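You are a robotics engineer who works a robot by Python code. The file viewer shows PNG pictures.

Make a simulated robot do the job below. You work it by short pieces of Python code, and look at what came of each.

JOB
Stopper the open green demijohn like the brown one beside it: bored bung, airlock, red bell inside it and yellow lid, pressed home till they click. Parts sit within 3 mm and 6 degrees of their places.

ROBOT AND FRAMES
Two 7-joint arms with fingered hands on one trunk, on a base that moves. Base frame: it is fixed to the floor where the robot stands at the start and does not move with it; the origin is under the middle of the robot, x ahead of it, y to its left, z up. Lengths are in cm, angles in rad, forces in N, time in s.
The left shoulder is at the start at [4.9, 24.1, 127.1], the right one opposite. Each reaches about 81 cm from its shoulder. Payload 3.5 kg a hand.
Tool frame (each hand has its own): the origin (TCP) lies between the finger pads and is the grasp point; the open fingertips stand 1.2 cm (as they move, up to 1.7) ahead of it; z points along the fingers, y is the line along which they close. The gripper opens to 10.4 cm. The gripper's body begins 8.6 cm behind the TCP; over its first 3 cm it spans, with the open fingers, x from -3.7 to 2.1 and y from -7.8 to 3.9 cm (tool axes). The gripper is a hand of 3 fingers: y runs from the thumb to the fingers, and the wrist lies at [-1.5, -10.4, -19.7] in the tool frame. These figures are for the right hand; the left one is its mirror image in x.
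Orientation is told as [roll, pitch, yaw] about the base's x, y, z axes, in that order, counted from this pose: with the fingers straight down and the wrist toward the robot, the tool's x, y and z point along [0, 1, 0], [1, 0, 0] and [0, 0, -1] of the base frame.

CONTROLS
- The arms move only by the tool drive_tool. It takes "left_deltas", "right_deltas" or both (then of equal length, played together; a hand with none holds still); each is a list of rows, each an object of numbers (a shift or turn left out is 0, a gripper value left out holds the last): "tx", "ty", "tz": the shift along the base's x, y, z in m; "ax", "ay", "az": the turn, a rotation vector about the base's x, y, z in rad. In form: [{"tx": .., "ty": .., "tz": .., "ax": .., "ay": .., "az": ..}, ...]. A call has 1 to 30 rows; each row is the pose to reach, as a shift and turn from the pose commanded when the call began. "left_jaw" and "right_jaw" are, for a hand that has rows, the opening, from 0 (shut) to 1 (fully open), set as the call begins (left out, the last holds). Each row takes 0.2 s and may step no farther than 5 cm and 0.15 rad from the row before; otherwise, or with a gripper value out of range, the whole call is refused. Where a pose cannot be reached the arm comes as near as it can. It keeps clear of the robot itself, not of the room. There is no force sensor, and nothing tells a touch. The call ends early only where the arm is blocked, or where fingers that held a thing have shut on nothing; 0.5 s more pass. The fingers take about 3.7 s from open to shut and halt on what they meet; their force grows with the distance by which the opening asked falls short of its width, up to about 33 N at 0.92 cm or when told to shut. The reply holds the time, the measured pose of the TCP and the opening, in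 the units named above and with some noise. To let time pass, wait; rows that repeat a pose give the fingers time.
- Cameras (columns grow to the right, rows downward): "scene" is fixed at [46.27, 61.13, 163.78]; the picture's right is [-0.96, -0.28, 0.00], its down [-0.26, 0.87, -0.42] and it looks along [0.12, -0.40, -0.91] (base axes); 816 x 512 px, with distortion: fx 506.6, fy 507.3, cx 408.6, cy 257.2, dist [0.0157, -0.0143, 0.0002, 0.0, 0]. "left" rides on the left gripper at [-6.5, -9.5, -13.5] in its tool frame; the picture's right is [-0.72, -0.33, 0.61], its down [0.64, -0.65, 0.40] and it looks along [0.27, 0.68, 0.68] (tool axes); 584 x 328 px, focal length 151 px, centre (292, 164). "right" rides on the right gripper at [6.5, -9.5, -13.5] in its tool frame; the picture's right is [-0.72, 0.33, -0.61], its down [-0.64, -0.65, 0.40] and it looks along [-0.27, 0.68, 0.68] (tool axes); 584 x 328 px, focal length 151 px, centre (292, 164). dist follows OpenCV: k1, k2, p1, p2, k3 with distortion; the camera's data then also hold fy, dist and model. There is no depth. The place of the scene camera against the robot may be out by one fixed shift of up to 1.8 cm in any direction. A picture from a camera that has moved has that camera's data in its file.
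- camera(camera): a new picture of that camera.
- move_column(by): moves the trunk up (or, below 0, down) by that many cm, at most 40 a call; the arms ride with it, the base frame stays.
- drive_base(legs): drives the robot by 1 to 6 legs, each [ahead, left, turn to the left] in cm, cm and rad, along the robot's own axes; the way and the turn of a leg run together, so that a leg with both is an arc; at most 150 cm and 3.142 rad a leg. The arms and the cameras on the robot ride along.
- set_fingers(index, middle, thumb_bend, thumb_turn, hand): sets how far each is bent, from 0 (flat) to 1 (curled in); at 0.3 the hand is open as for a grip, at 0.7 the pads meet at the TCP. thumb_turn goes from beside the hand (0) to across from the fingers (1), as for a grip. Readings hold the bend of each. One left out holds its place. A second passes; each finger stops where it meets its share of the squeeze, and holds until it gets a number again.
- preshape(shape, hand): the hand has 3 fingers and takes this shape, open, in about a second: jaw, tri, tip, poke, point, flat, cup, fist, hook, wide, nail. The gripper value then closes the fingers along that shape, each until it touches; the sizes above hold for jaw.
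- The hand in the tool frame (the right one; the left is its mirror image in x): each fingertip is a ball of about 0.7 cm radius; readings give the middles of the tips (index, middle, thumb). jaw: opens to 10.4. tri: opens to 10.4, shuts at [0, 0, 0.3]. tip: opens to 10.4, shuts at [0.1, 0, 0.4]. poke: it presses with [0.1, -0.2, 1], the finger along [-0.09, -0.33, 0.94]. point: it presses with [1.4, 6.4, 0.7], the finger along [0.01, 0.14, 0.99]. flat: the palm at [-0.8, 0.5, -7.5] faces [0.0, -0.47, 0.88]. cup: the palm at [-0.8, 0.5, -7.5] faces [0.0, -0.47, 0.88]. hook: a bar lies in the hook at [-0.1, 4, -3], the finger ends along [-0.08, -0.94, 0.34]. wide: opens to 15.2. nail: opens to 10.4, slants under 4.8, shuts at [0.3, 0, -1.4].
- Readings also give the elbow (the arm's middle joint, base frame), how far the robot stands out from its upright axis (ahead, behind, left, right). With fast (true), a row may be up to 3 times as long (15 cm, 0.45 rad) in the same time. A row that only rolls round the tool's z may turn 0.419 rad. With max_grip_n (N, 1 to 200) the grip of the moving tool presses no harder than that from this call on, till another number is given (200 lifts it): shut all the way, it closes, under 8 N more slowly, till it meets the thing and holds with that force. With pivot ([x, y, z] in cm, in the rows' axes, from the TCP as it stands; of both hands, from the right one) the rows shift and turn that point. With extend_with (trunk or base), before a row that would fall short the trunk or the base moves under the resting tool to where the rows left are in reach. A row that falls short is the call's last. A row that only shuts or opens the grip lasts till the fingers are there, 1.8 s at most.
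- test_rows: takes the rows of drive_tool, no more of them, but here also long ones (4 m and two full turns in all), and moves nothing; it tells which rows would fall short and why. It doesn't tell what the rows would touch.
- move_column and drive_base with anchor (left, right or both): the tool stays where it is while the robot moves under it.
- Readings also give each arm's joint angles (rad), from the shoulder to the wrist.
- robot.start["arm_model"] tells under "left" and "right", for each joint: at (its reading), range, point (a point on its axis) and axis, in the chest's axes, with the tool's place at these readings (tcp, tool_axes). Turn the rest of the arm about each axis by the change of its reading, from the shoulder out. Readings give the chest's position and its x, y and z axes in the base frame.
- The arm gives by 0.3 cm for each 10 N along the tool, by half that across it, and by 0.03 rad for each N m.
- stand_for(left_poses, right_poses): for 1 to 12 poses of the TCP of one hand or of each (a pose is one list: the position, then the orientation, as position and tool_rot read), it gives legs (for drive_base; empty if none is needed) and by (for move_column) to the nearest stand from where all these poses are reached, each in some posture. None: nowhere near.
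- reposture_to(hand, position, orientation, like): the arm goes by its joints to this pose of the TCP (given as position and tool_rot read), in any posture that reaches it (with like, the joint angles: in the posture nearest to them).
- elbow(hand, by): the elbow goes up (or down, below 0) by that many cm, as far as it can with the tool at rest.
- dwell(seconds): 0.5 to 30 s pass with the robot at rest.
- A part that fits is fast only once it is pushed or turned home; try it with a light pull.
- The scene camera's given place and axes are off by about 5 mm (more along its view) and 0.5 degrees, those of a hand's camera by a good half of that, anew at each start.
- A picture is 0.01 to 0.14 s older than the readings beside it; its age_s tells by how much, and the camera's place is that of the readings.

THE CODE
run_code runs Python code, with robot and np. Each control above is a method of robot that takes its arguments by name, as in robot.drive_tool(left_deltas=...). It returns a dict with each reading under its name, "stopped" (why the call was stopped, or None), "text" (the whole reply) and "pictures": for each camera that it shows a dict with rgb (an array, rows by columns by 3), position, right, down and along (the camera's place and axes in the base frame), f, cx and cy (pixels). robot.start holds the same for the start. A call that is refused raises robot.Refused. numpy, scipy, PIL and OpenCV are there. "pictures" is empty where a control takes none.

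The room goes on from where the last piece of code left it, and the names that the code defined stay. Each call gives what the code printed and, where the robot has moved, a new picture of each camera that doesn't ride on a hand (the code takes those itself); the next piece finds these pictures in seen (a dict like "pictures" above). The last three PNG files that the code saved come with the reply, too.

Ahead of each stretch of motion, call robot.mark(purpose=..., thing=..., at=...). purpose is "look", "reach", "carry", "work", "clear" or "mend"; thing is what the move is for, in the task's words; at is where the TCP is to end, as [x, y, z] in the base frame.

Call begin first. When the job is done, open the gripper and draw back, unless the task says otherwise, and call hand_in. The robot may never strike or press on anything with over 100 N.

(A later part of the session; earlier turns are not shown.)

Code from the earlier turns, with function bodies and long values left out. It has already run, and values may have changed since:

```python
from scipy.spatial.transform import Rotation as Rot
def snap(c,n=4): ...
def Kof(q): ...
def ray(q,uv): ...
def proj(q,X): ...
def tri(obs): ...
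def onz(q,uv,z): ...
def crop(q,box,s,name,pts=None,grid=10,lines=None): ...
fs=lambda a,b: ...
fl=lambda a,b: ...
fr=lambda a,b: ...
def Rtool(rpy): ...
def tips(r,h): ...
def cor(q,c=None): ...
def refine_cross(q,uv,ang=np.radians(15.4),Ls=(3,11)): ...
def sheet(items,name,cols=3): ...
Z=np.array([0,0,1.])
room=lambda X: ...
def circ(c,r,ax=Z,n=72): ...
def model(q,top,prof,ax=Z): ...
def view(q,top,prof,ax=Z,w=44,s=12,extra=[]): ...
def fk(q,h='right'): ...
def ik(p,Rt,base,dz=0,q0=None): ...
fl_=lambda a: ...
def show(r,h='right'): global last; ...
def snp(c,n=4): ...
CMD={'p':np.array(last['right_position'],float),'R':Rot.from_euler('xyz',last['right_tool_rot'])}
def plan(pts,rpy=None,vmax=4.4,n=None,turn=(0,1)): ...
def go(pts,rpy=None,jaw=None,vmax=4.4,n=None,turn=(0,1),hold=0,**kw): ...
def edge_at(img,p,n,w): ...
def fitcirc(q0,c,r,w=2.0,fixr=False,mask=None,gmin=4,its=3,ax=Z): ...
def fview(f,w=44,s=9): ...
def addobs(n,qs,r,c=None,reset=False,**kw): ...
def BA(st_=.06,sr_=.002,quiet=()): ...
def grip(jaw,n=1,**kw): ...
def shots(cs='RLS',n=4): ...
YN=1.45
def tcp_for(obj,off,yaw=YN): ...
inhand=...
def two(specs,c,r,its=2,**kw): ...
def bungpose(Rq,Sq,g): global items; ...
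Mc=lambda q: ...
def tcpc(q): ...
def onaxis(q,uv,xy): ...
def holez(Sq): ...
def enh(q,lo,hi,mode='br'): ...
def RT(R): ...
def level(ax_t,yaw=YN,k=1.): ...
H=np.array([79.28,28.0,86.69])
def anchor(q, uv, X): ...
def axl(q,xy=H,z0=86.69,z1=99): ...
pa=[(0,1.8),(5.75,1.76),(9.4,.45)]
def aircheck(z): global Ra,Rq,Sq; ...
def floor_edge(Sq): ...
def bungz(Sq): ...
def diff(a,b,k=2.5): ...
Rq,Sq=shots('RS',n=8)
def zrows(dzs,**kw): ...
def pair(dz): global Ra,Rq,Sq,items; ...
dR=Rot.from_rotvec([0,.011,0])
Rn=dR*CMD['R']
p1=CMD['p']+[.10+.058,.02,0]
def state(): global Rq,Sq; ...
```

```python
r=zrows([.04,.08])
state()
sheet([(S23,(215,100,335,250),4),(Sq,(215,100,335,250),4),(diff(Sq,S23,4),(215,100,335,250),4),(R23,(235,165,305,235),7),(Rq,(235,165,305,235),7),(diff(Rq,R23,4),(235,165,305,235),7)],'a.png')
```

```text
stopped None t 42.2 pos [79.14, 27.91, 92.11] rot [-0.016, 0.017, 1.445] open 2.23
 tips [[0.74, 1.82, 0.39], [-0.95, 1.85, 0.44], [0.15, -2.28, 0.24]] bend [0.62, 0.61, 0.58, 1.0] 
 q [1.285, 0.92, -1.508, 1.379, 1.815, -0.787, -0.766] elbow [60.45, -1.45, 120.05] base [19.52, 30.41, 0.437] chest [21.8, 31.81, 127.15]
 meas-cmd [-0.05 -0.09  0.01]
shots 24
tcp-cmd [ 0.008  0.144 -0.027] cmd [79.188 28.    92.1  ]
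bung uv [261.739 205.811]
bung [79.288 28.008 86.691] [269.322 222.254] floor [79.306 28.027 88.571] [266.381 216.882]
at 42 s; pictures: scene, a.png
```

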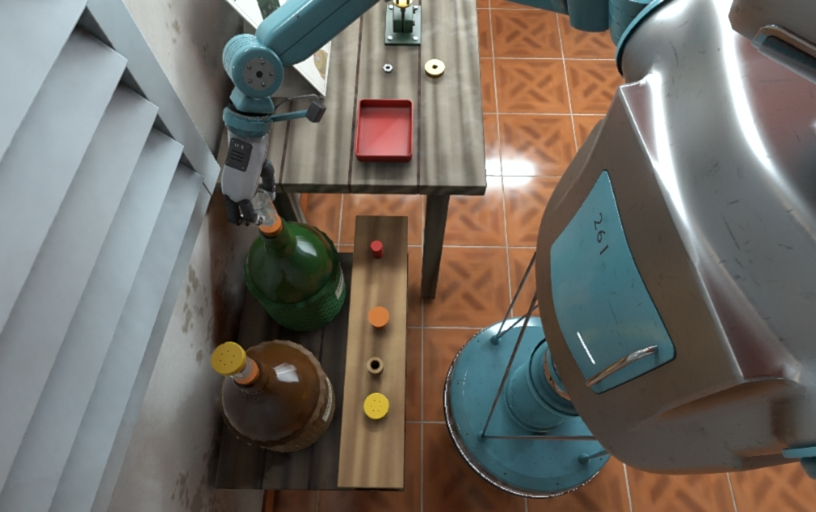

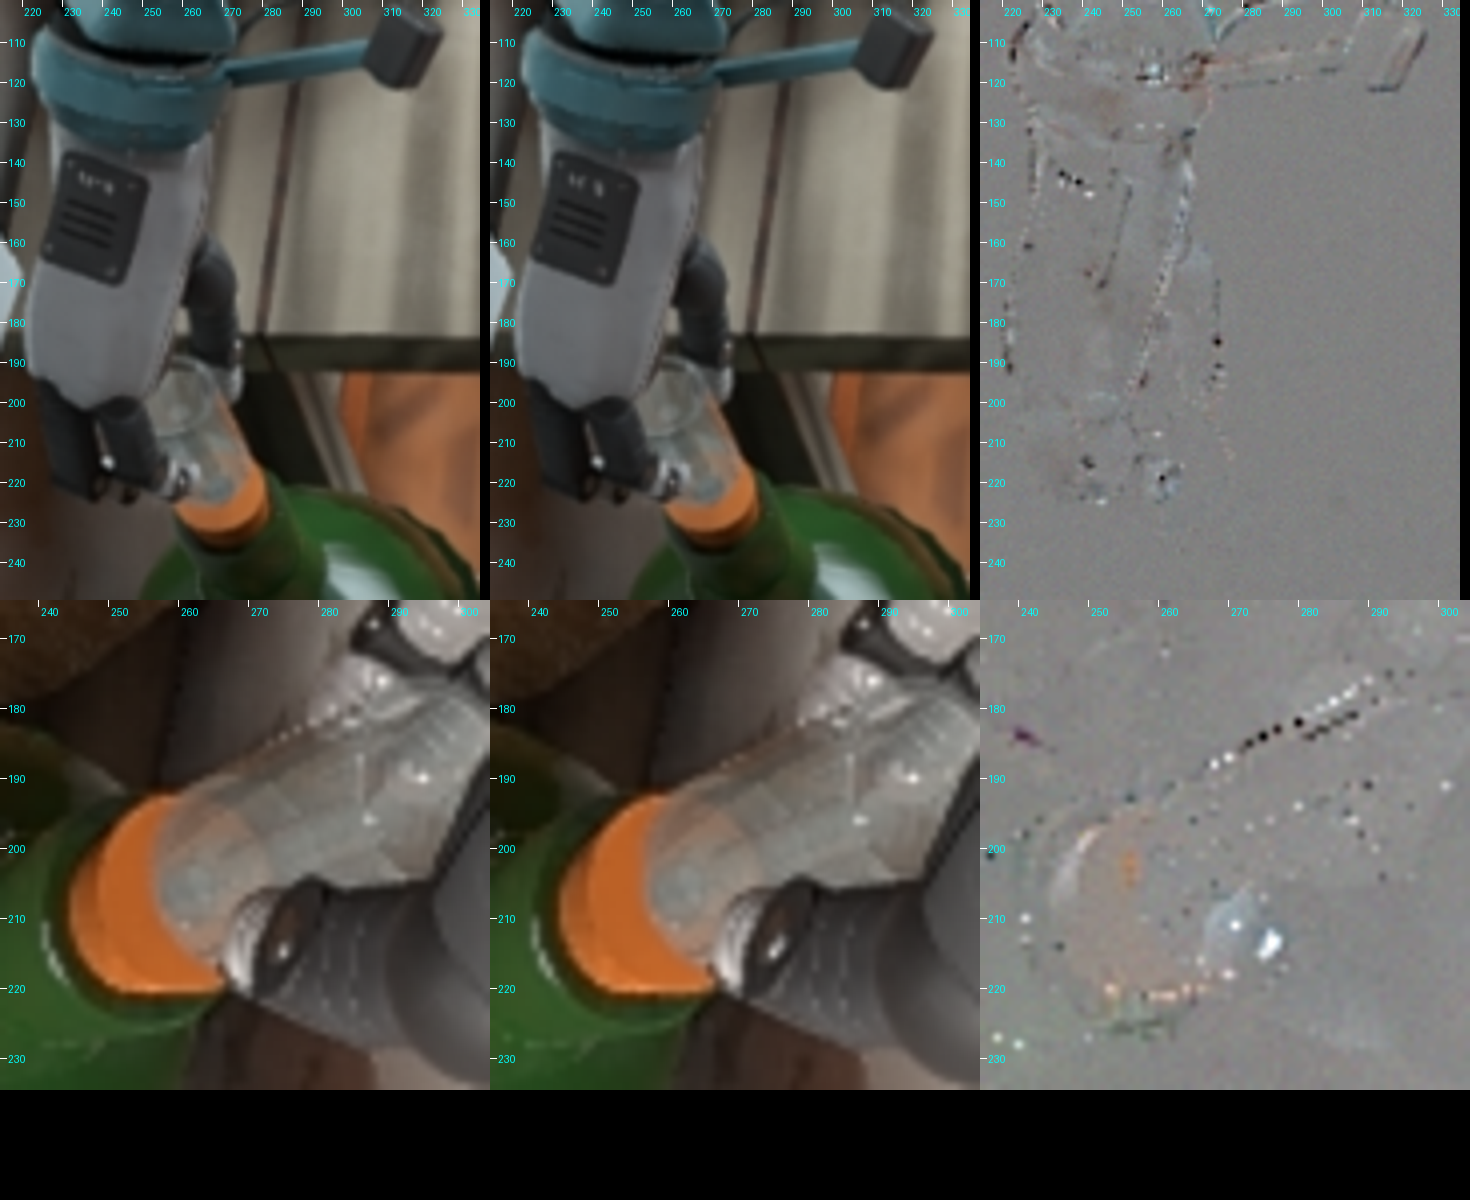

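```python
robot.mark(purpose='clear',thing='airlock',at=fl_(CMD['p']+Z*6))
r=zrows([-.15,-.15,-.15,-.15],right_jaw=5.4/10.4)
state()
sheet([(S24,(215,100,335,250),4),(Sq,(215,100,335,250),4),(diff(Sq,S24,3),(215,100,335,250),4),(R24,(235,165,305,235),7),(Rq,(235,165,305,235),7),(diff(Rq,R24,3),(235,165,305,235),7)],'a.png')
sheet([(S24,(235,180,305,250),8),(Sq,(235,180,305,250),8),(diff(Sq,S24),(235,180,305,250),8)],'b.png')
```

```text
stopped None t 43.5 pos [79.14, 27.92, 92.02] rot [-0.016, 0.018, 1.446] open 5.12
 tips [[0.64, 3.41, 0.43], [-1.06, 3.38, 0.5], [-0.02, -3.53, 0.38]] bend [0.49, 0.49, 0.49, 1.0] 
 q [1.281, 0.918, -1.506, 1.374, 1.817, -0.787, -0.771] elbow [60.51, -1.45, 119.73] base [19.52, 30.41, 0.437] chest [21.8, 31.8, 127.16]
 meas-cmd [-0.05 -0.08  0.07]
shots 25
tcp-cmd [-0.062  0.183 -0.036] cmd [79.188 28.    91.95 ]
bung uv [262.323 204.857]
bung [79.269 27.989 86.828] [269.268 221.797] floor [79.3   28.021 88.673] [266.271 216.559]
at 43 s; pictures: scene, a.png, b.png
```

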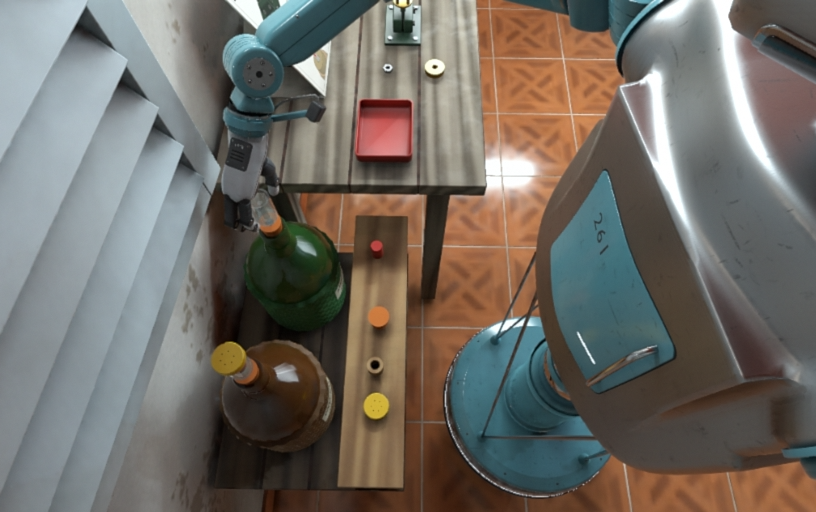

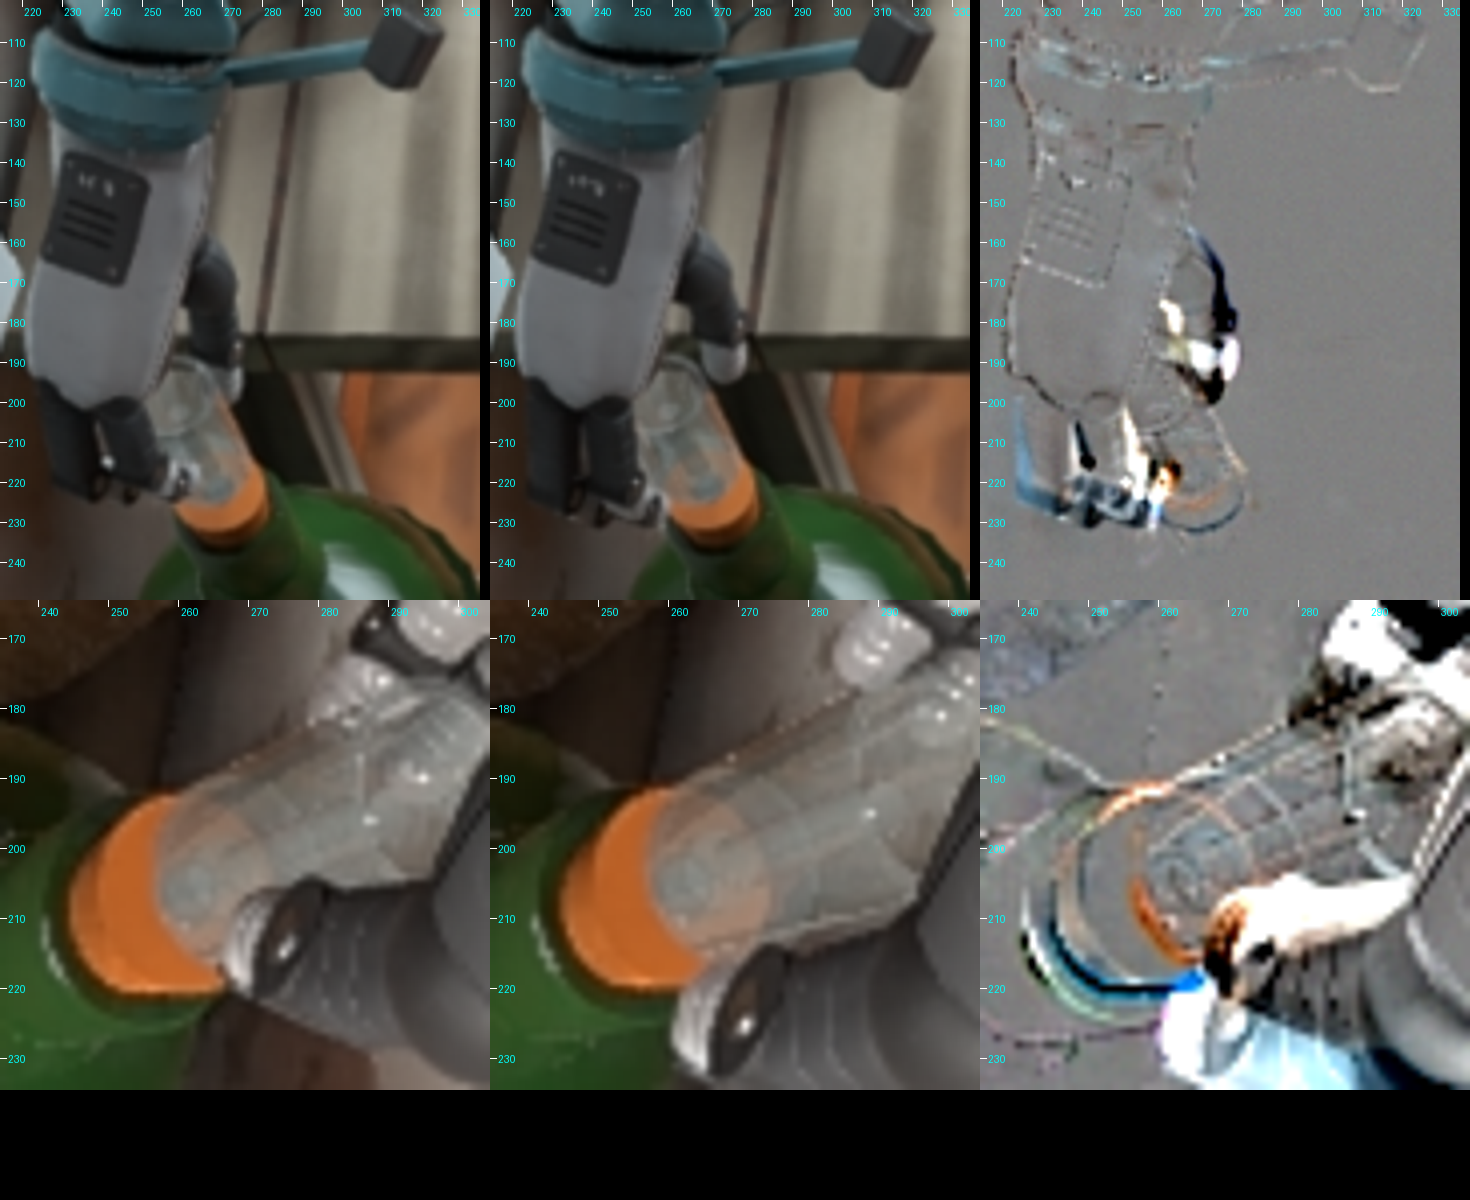

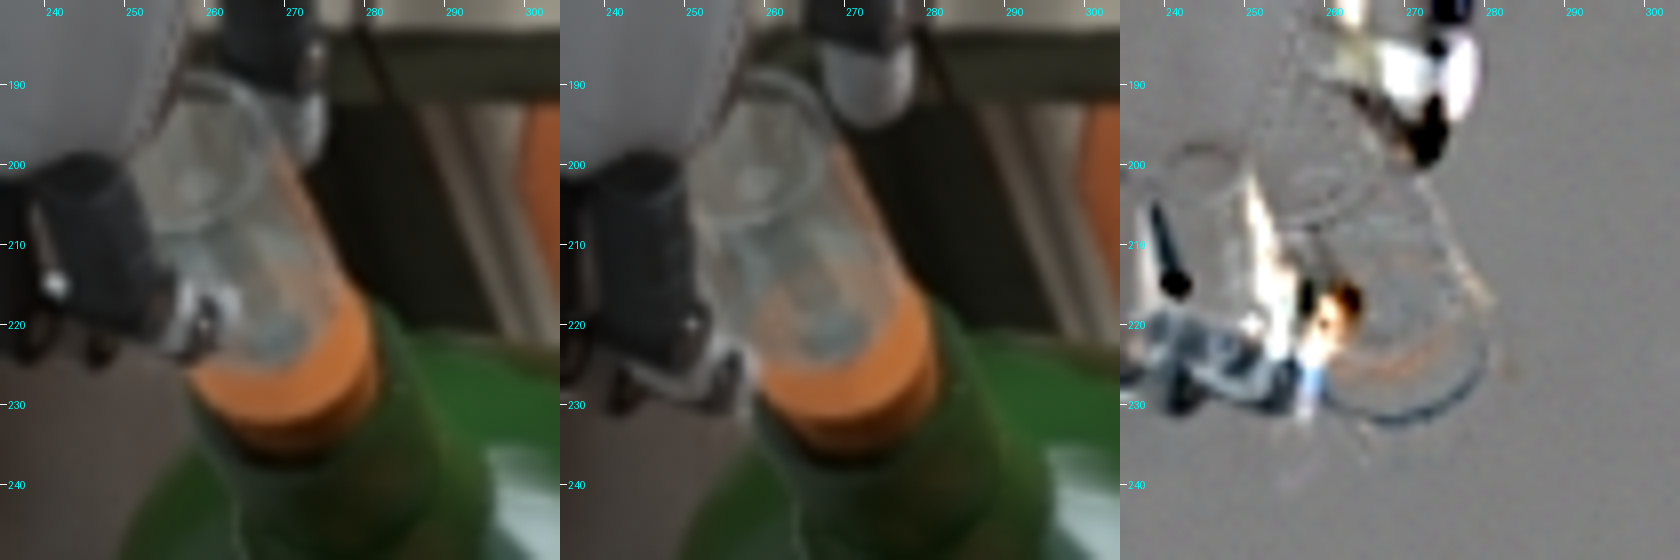

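```python
robot.mark(purpose='mend',thing='bored bung with airlock',at=fl_(CMD['p']-Z*.15))
r=grip(0,max_grip_n=12)
state()
r=zrows([-.2,-.45,-.65,-.8])
state()
sheet([(S22,(235,180,305,250),8),(Sq,(235,180,305,250),8),(diff(Sq,S22),(235,180,305,250),8)],'b.png')
```

```text
stopped None t 45.3 pos [79.14, 27.94, 92.04] rot [-0.015, 0.018, 1.448] open 2.63
 tips [[0.66, 2.0, 0.38], [-1.07, 2.0, 0.4], [0.0, -2.38, 0.37]] bend [0.6, 0.6, 0.58, 1.0] 
 q [1.281, 0.918, -1.506, 1.375, 1.819, -0.787, -0.771] elbow [60.51, -1.45, 119.73] base [19.52, 30.41, 0.437] chest [21.79, 31.8, 127.16]
 meas-cmd [-0.05 -0.06  0.09]
shots 26
tcp-cmd [-0.059  0.189 -0.011] cmd [79.188 28.    91.95 ]
bung uv [262.193 205.215]
bung [79.264 27.984 86.831] [269.308 221.769] floor [79.287 28.007 88.696] [266.344 216.442]
stopped None t 46.4 pos [79.23, 27.98, 91.66] rot [-0.018, 0.013, 1.445] open 2.75
 tips [[0.64, 1.86, 0.42], [-1.12, 1.8, 0.42], [0.0, -2.38, 0.37]] bend [0.61, 0.61, 0.58, 1.0] 
 q [1.271, 0.913, -1.501, 1.367, 1.819, -0.778, -0.78] elbow [60.66, -1.59, 119.39] base [19.52, 30.41, 0.437] chest [21.81, 31.7, 127.23]
 meas-cmd [ 0.04 -0.02  0.51]
shots 27
tcp-cmd [-0.033  0.192  0.463] cmd [79.188 28.    91.15 ]
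bung uv [262.501 205.34 ]
bung [79.292 28.012 86.685] [269.302 222.284] floor [79.325 28.046 88.553] [266.253 217.009]
at 46 s; pictures: scene, b.png
```

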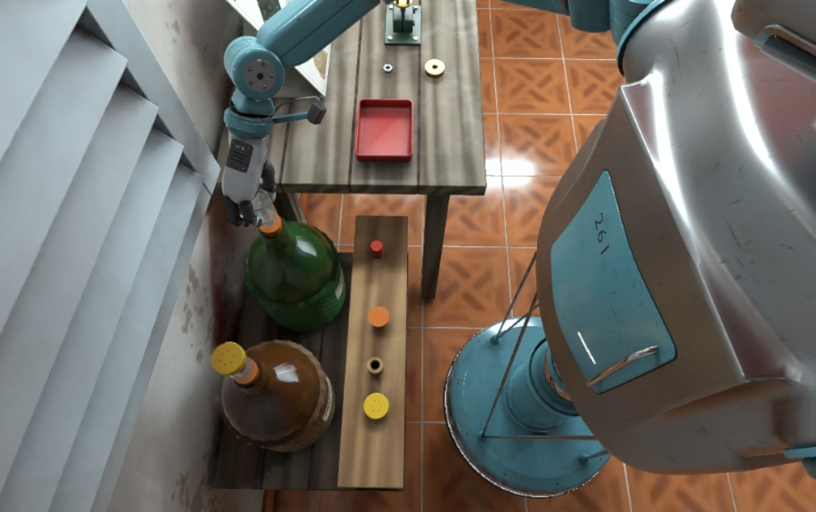

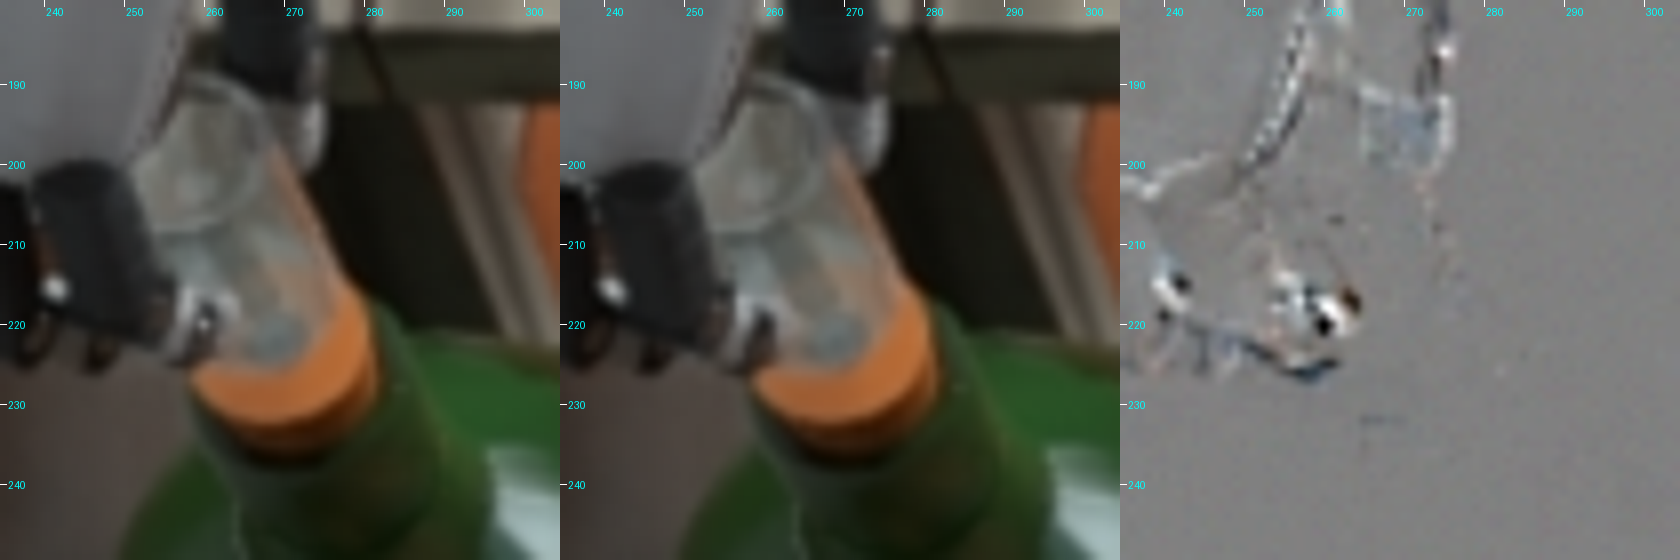

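```python
robot.mark(purpose='clear',thing='airlock',at=fl_(CMD['p']+Z*7))
r=zrows([.05,.1],max_grip_n=5)
state()
r=grip(5.2)
state()
sheet([(S22,(235,180,305,250),8),(Sq,(235,180,305,250),8),(diff(Sq,S22),(235,180,305,250),8)],'b.png')
```

```text
stopped None t 47.3 pos [79.27, 28.0, 91.66] rot [-0.017, 0.016, 1.446] open 2.88
 tips [[0.57, 2.02, 0.35], [-1.12, 1.8, 0.42], [0.12, -2.47, 0.29]] bend [0.61, 0.61, 0.57, 1.0] 
 q [1.271, 0.911, -1.499, 1.361, 1.82, -0.784, -0.782] elbow [60.37, -1.15, 119.65] base [19.52, 30.41, 0.437] chest [21.84, 31.72, 127.22]
 meas-cmd [0.08 0.   0.41]
shots 28
tcp-cmd [0.12  0.204 0.449] cmd [79.188 28.    91.25 ]
bung uv [262.169 205.186]
bung [79.29  28.011 86.685] [269.312 222.278] floor [79.331 28.052 88.553] [266.209 217.03 ]
stopped None t 48.6 pos [79.32, 27.93, 91.38] rot [-0.017, 0.021, 1.447] open 5.06
 tips [[0.57, 3.32, 0.31], [-1.06, 3.25, 0.43], [0.06, -3.4, 0.34]] bend [0.5, 0.5, 0.51, 1.0] 
 q [1.265, 0.909, -1.501, 1.356, 1.82, -0.78, -0.787] elbow [60.6, -1.54, 119.26] base [19.52, 30.41, 0.437] chest [21.78, 31.72, 127.28]
 meas-cmd [ 0.13 -0.07  0.13]
shots 29
tcp-cmd [0.042 0.115 0.011] cmd [79.188 28.    91.25 ]
bung uv [264.066 203.443]
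bung [79.297 28.018 86.679] [269.266 222.321] floor [79.323 28.043 88.531] [266.31  217.063]
at 49 s; pictures: scene, b.png
```

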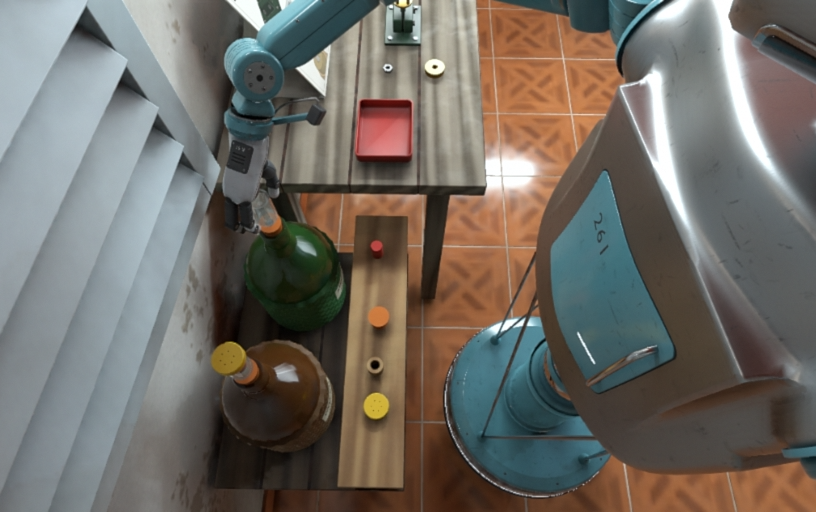

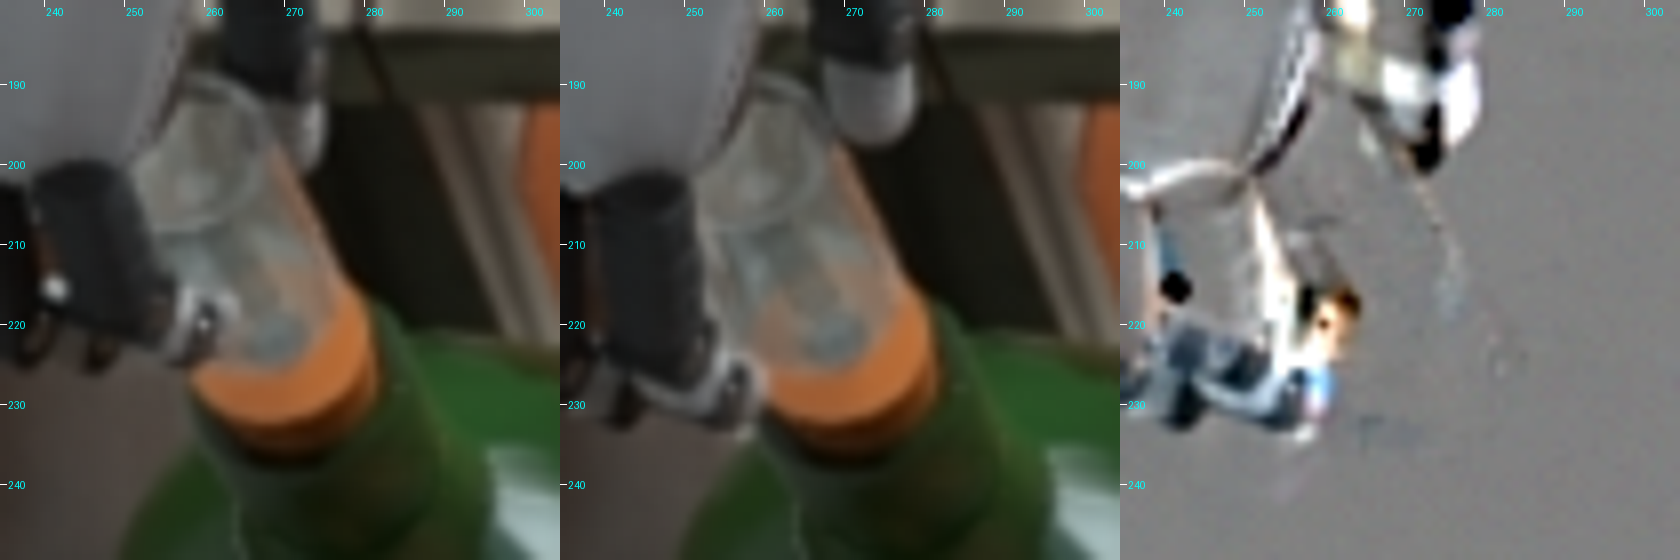

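```python
SEAT=Sq
Bl=np.array([63.05,21.68,74.52])
hov=tcp_for(Bl+Z*3.0,[-.2,0,0],YN)-[0,.07,.05]
path=[CMD['p']+Z*5,CMD['p']+Z*8,[66,22.5,97],hov+Z*7,hov]
rows,X,_=plan(path,[0,0,YN],turn=(.25,.7));print(X.round(1))
t=robot.test_rows(right_deltas=plan(path[:-1]+[hov-Z*3.2],[0,0,YN],turn=(.25,.7))[0]);print(t['text'])
if 'every row' in t['text']:
    robot.mark(purpose='reach',thing='red bell',at=fl_(hov-Z*3.1))
    r=go(path,[0,0,YN],turn=(.25,.7))
    Rq,Sq=shots('RS',n=8);print('tcp',tcpc(Rq)[0]-CMD['p']);print(bungz(Sq))
    f=fitcirc(Rq,Bl,1.12,fixr=True);print(f['c'])
    pbell=[(0,1.12),(3.3,1.12)]
    v=view(cor(Sq),np.r_[H[:2],94.35],pa[:2],w=56,s=12)
    sheet([view(cor(Rq),Bl,pbell,w=67,s=10),view(cor(Sq),Bl,pbell,w=67,s=10),v,v[:3]],'a.png',2)
```

```text
[[79.2 28.  92.2]
 [79.2 28.  94.9]
 [78.1 27.5 98.5]
 [74.1 25.9 98.4]
 [70.1 24.2 97.5]
 [66.7 22.9 95.2]
 [64.6 22.1 91.4]
 [63.7 21.9 87.2]
 [63.1 21.7 82.9]
 [62.9 21.6 79.9]
 [62.9 21.6 78.1]
 [62.9 21.6 77.5]]
every row is in reach
right fingertips at the last pose, as now bent (base frame): [[62.7, 24.9, 73.9], [64.3, 24.7, 73.9], [62.4, 18.2, 74.0]]
stopped None t 51.4 pos [62.83, 21.74, 77.46] rot [-0.002, 0.003, 1.451] open 5.09
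 tips [[0.57, 3.32, 0.31], [-1.06, 3.25, 0.43], [0.06, -3.4, 0.34]] bend [0.5, 0.5, 0.51, 1.0] 
 q [0.969, 1.107, -1.773, 1.737, 1.405, -0.239, -0.492] elbow [55.61, -7.8, 116.46] base [19.52, 30.41, 0.437] chest [21.79, 31.73, 127.24]
 rows 12 meas-cmd [-0.02  0.11 -0.01] [-0.003 -0.002  0.001]
shots 30
tcp [0.107 0.228 0.137]
(array([79.289, 28.009, 86.671]), array([269.343, 222.316]))
[63.328 21.903 74.52 ]
at 51 s; pictures: scene, a.png
```

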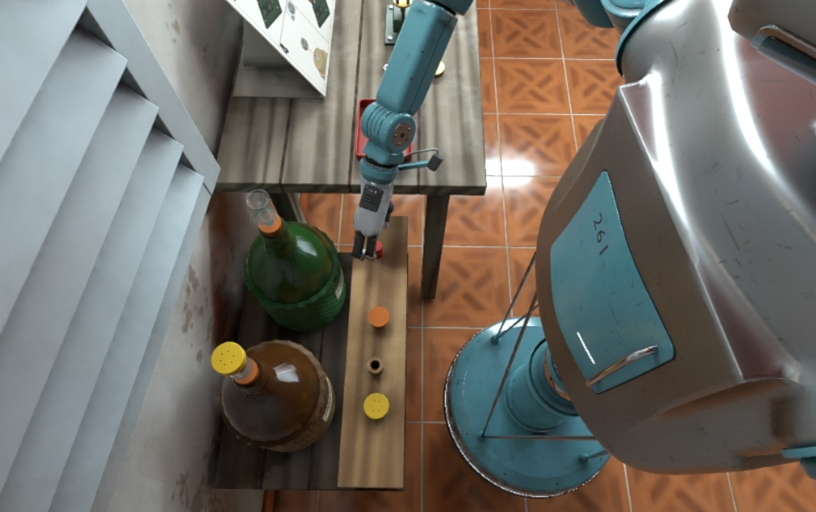

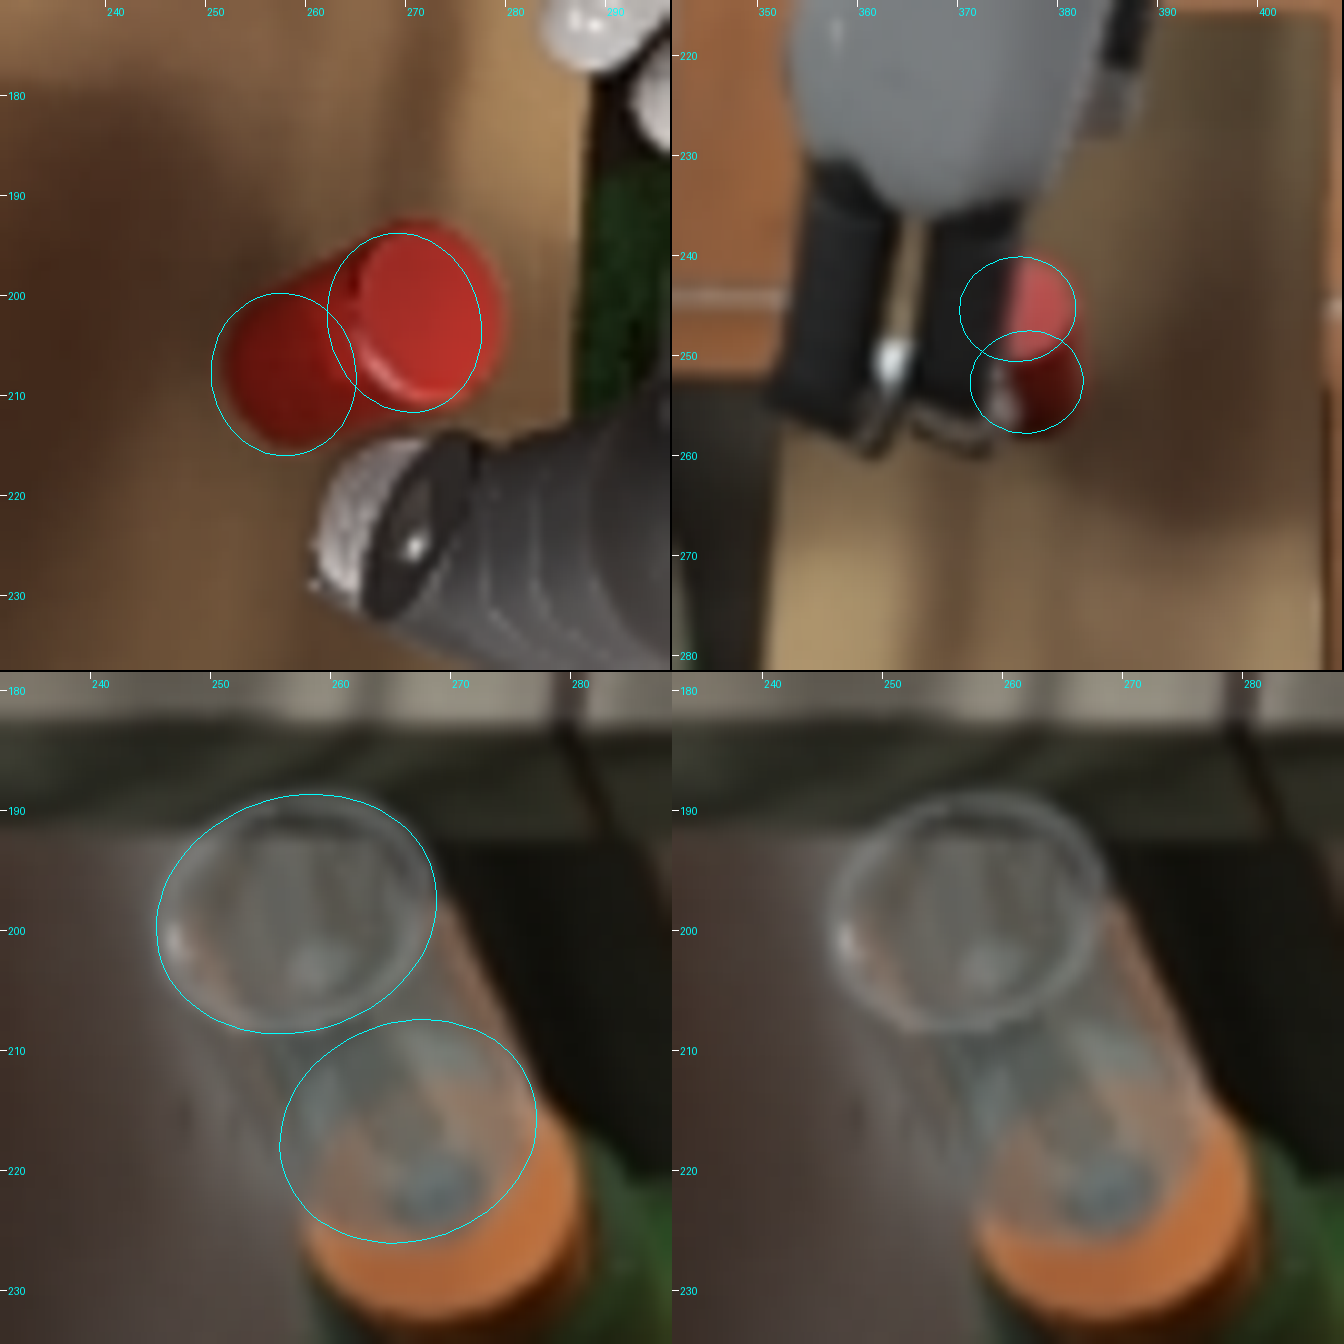

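```python
FREE=Sq
r=go([[62.88,21.62,74.38]],n=3,jaw=3.8)
r=grip(0,max_grip_n=8)
Rq,Sq=shots('RS',n=8);print('tcp',tcpc(Rq)[0]-CMD['p'])
sheet([view(cor(Rq),Bl,pbell,w=67,s=10),view(cor(Sq),Bl,pbell,w=67,s=10)],'a.png',2)
```

```text
stopped None t 52.4 pos [63.03, 21.69, 74.39] rot [-0.002, 0.003, 1.451] open 3.62
 tips [[0.66, 2.51, 0.37], [-1.17, 2.66, 0.41], [-0.07, -2.38, 0.27]] bend [0.57, 0.56, 0.57, 1.0] 
 q [0.916, 1.035, -1.777, 1.618, 1.567, -0.187, -0.675] elbow [55.35, -6.11, 114.71] base [19.52, 30.41, 0.437] chest [21.8, 31.73, 127.24]
 rows 3 meas-cmd [0.15 0.07 0.01] [-0.003 -0.002  0.001]
stopped None t 54.3 pos [63.02, 21.68, 74.4] rot [-0.002, 0.003, 1.451] open 1.5
 tips [[0.62, 1.2, 0.4], [-1.17, 1.34, 0.36], [0.04, -1.81, 0.28]] bend [0.66, 0.65, 0.62, 1.0] 
 q [0.916, 1.037, -1.777, 1.62, 1.566, -0.187, -0.674] elbow [55.35, -6.11, 114.71] base [19.52, 30.41, 0.437] chest [21.79, 31.73, 127.24]
 meas-cmd [0.14 0.06 0.02]
shots 31
tcp [0.067 0.341 0.011]
at 54 s; pictures: scene, a.png
```

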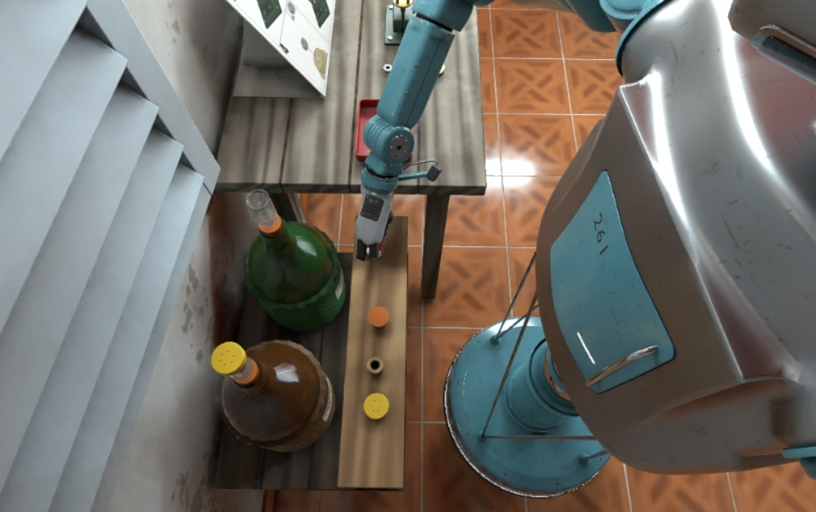

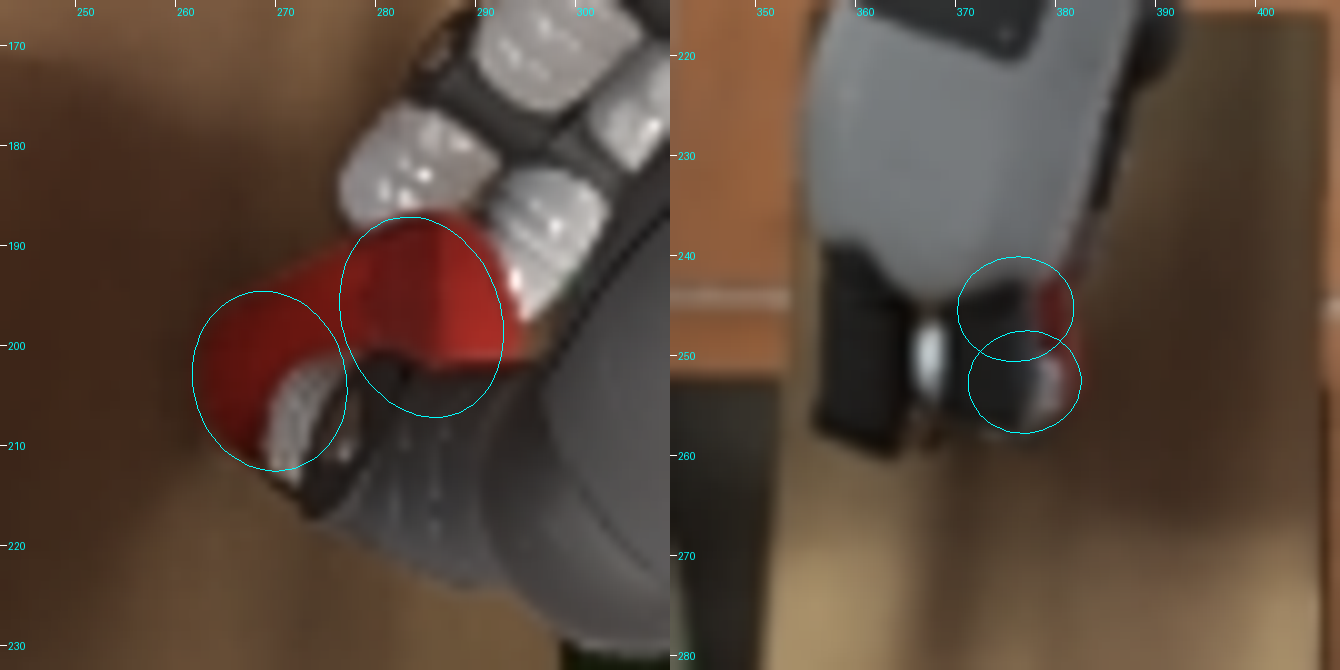

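```python
RIM=np.r_[H[:2],94.35]
bell_t=np.array([-.2,-.1,-.2])
hov=tcp_for(RIM+Z*4.1,bell_t)-[0,.1,.05]
path=[CMD['p']+Z*24,[74,26,102],hov+Z*3,hov]
rows,X,_=plan(path);print(X.round(1))
t=robot.test_rows(right_deltas=rows);print(t['text'])
if 'every row' in t['text']:
    robot.mark(purpose='carry',thing='red bell',at=fl_(hov-Z*2.6))
    r=go(path)
    Rq,Sq=shots('RS',n=8);print('tcp',tcpc(Rq)[0]-CMD['p'])
    B=inhand(bell_t)
    v=[view(cor(q),B,pbell+[(8,.01)],w=w,s=800/w,extra=model(cor(q),RIM,[(0,1.8),(1.3,.55),(7.66,1.917)])) for q,w in((Rq,80),(Sq,70))]
    sheet(v+[i[:3] for i in v],'a.png',2)
```

```text
[[ 62.9  21.6  75.2]
 [ 62.9  21.6  77.6]
 [ 63.   21.7  81.7]
 [ 63.3  21.8  85.9]
 [ 63.8  22.   90.1]
 [ 64.6  22.3  94.2]
 [ 66.1  22.9  98.1]
 [ 69.2  24.1 100.4]
 [ 73.   25.6 101.4]
 [ 76.5  27.  101.6]
 [ 78.6  27.8 100.3]
 [ 79.1  28.   98.7]
 [ 79.1  28.   98.2]]
every row is in reach
right fingertips at the last pose, as now bent (base frame): [[78.6, 29.2, 97.8], [80.3, 29.1, 97.8], [78.9, 26.2, 97.9]]
stopped None t 57.3 pos [79.1, 27.99, 98.26] rot [-0.003, 0.004, 1.451] open 1.5
 tips [[0.62, 1.2, 0.4], [-1.17, 1.34, 0.36], [0.04, -1.81, 0.28]] bend [0.66, 0.66, 0.62, 1.0] 
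 q [1.372, 0.97, -1.456, 1.454, 1.827, -0.906, -0.7] elbow [60.47, -2.37, 122.03] base [19.51, 30.41, 0.437] chest [21.8, 31.74, 127.29]
 rows 13 meas-cmd [ 0.01 -0.03  0.06] [-0.004 -0.002  0.001]
shots 32
tcp [0.072 0.072 0.034]
at 57 s; pictures: scene, a.png
```

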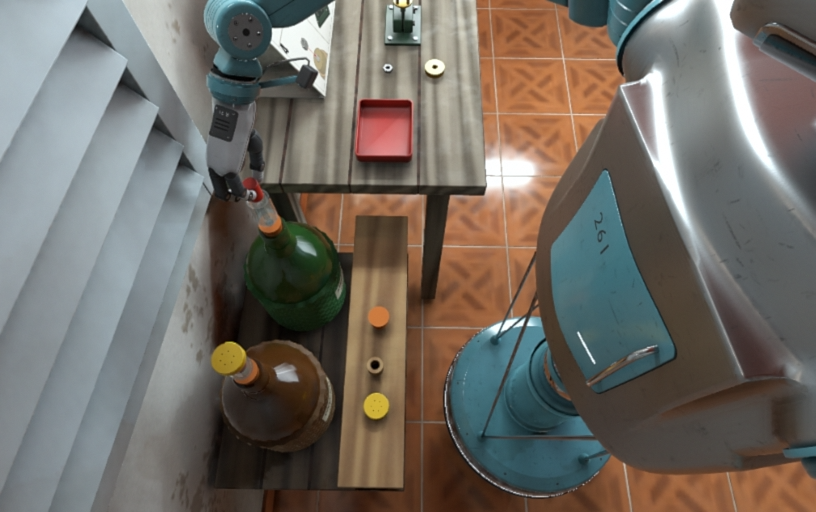

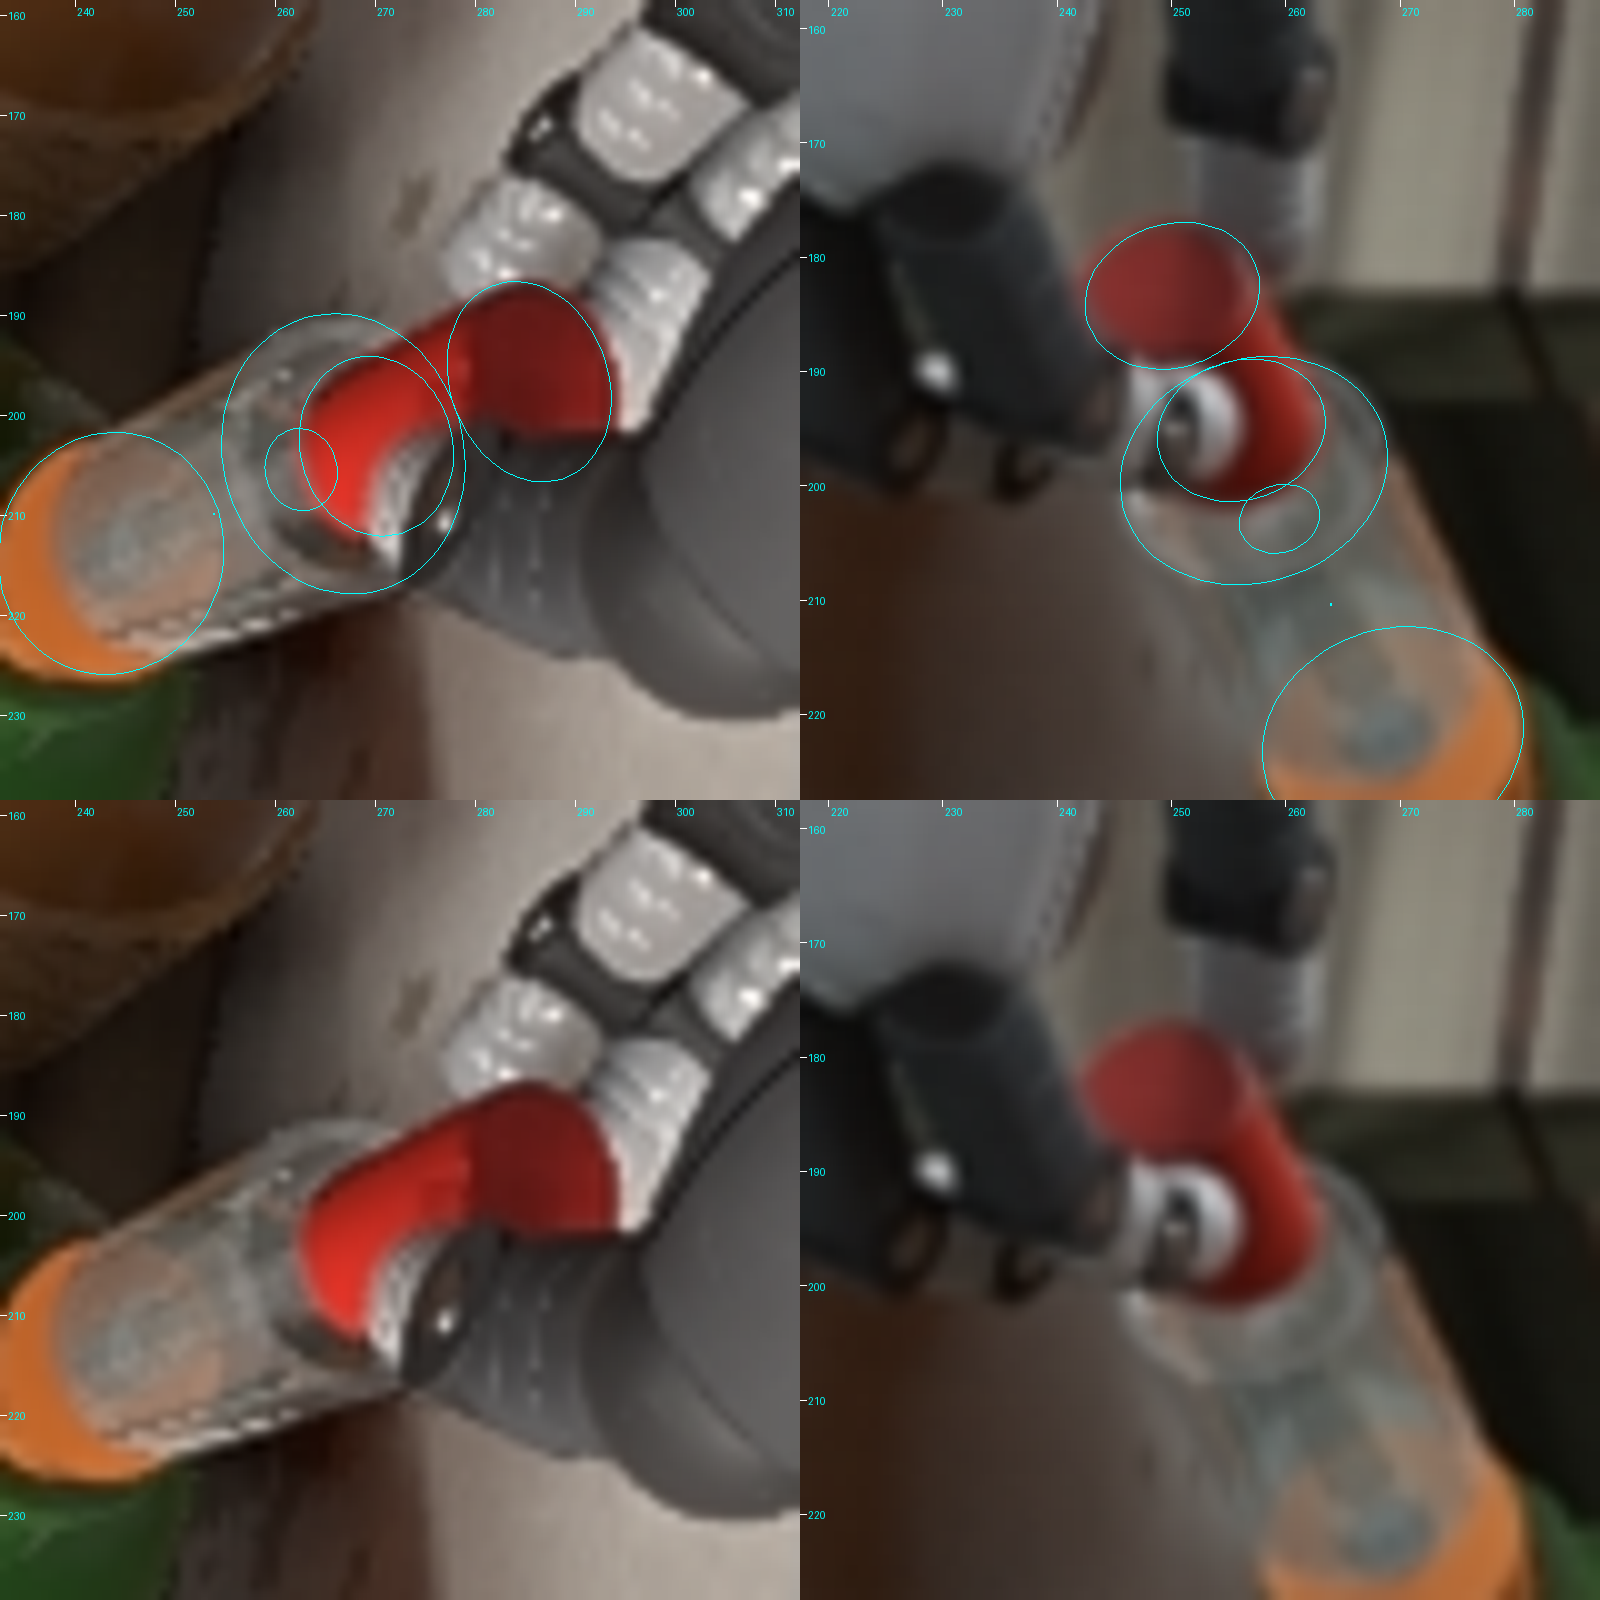

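```python
c=proj(cor(Rq),H)[0]
f=fitcirc(Rq,H,1.917,fixr=True,mask=lambda p:p[0]<c[0]-3 or (p[1]>c[1]+11 and p[0]<c[0]+3),w=1.5);Ra=anchor(Rq,f['uv'],H)
items=[fview(f)]
top,e=two([(Ra,lambda p:p[1]<200),(Sq,lambda p:p[1]<186 and p[0]<254)],B,1.13,w=1.5);print('top',top-RIM,e)
bot,e=two([(Ra,lambda p:p[0]<268),(Sq,lambda p:p[0]>255 and p[1]>193)],B-Z*3.3,1.13,w=1.5);print('bot',bot-RIM,e)
items.append(view(cor(Ra),RIM,[(0,1.8),(0,1.58)],s=9))
sheet(items,'a.png');print(CMD['p'])
```

```text
anchor [-0.016  0.079  0.021]
top [ 0.023 -0.047  4.214] [array([-0.2, -0.1]), array([-0.1, -0.1])]
bot [ 0.169 -0.025  0.64 ] [array([0.2, 0.1]), array([0.2, 0.1])]
[79.094 28.023 98.2  ]
at 57 s; pictures: a.png
```

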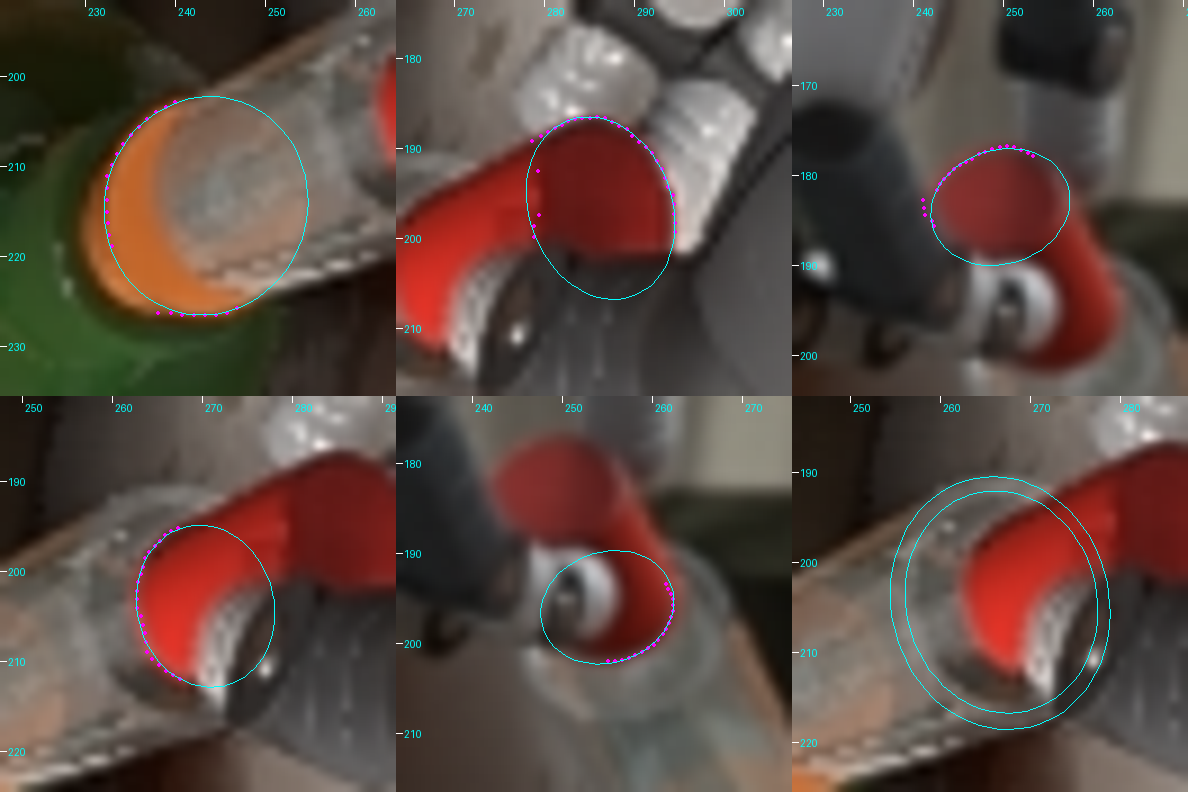

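```python
p1=CMD['p']+[-.09,.03,0]
r=go([p1-Z*.4,np.r_[p1[:2],95.7]],n=5)
Rq,Sq=shots('RS',n=8);print('tcp',tcpc(Rq)[0]-CMD['p']);print(bungz(Sq))
v=[view(cor(q),RIM+Z*1.65,pbell+[(6,.01)],w=w,s=800/w,extra=model(cor(q),RIM,[(0,1.8),(7.66,1.917)])) for q,w in((Rq,80),(Sq,70))]
sheet(v+[i[:3] for i in v],'a.png',2)
```

```text
stopped None t 58.5 pos [79.01, 28.05, 95.78] rot [-0.003, 0.004, 1.451] open 1.5
 tips [[0.62, 1.2, 0.4], [-1.17, 1.34, 0.36], [0.04, -1.81, 0.28]] bend [0.66, 0.66, 0.62, 1.0] 
 q [1.346, 0.956, -1.494, 1.431, 1.84, -0.848, -0.733] elbow [60.06, -2.27, 121.14] base [19.52, 30.41, 0.437] chest [21.79, 31.61, 127.22]
 rows 5 meas-cmd [ 0.01 -0.    0.08] [-0.004 -0.002  0.001]
shots 33
tcp [-0.021  0.055  0.085]
(array([79.29 , 28.01 , 86.681]), array([269.321, 222.288]))
at 59 s; pictures: scene, a.png
```

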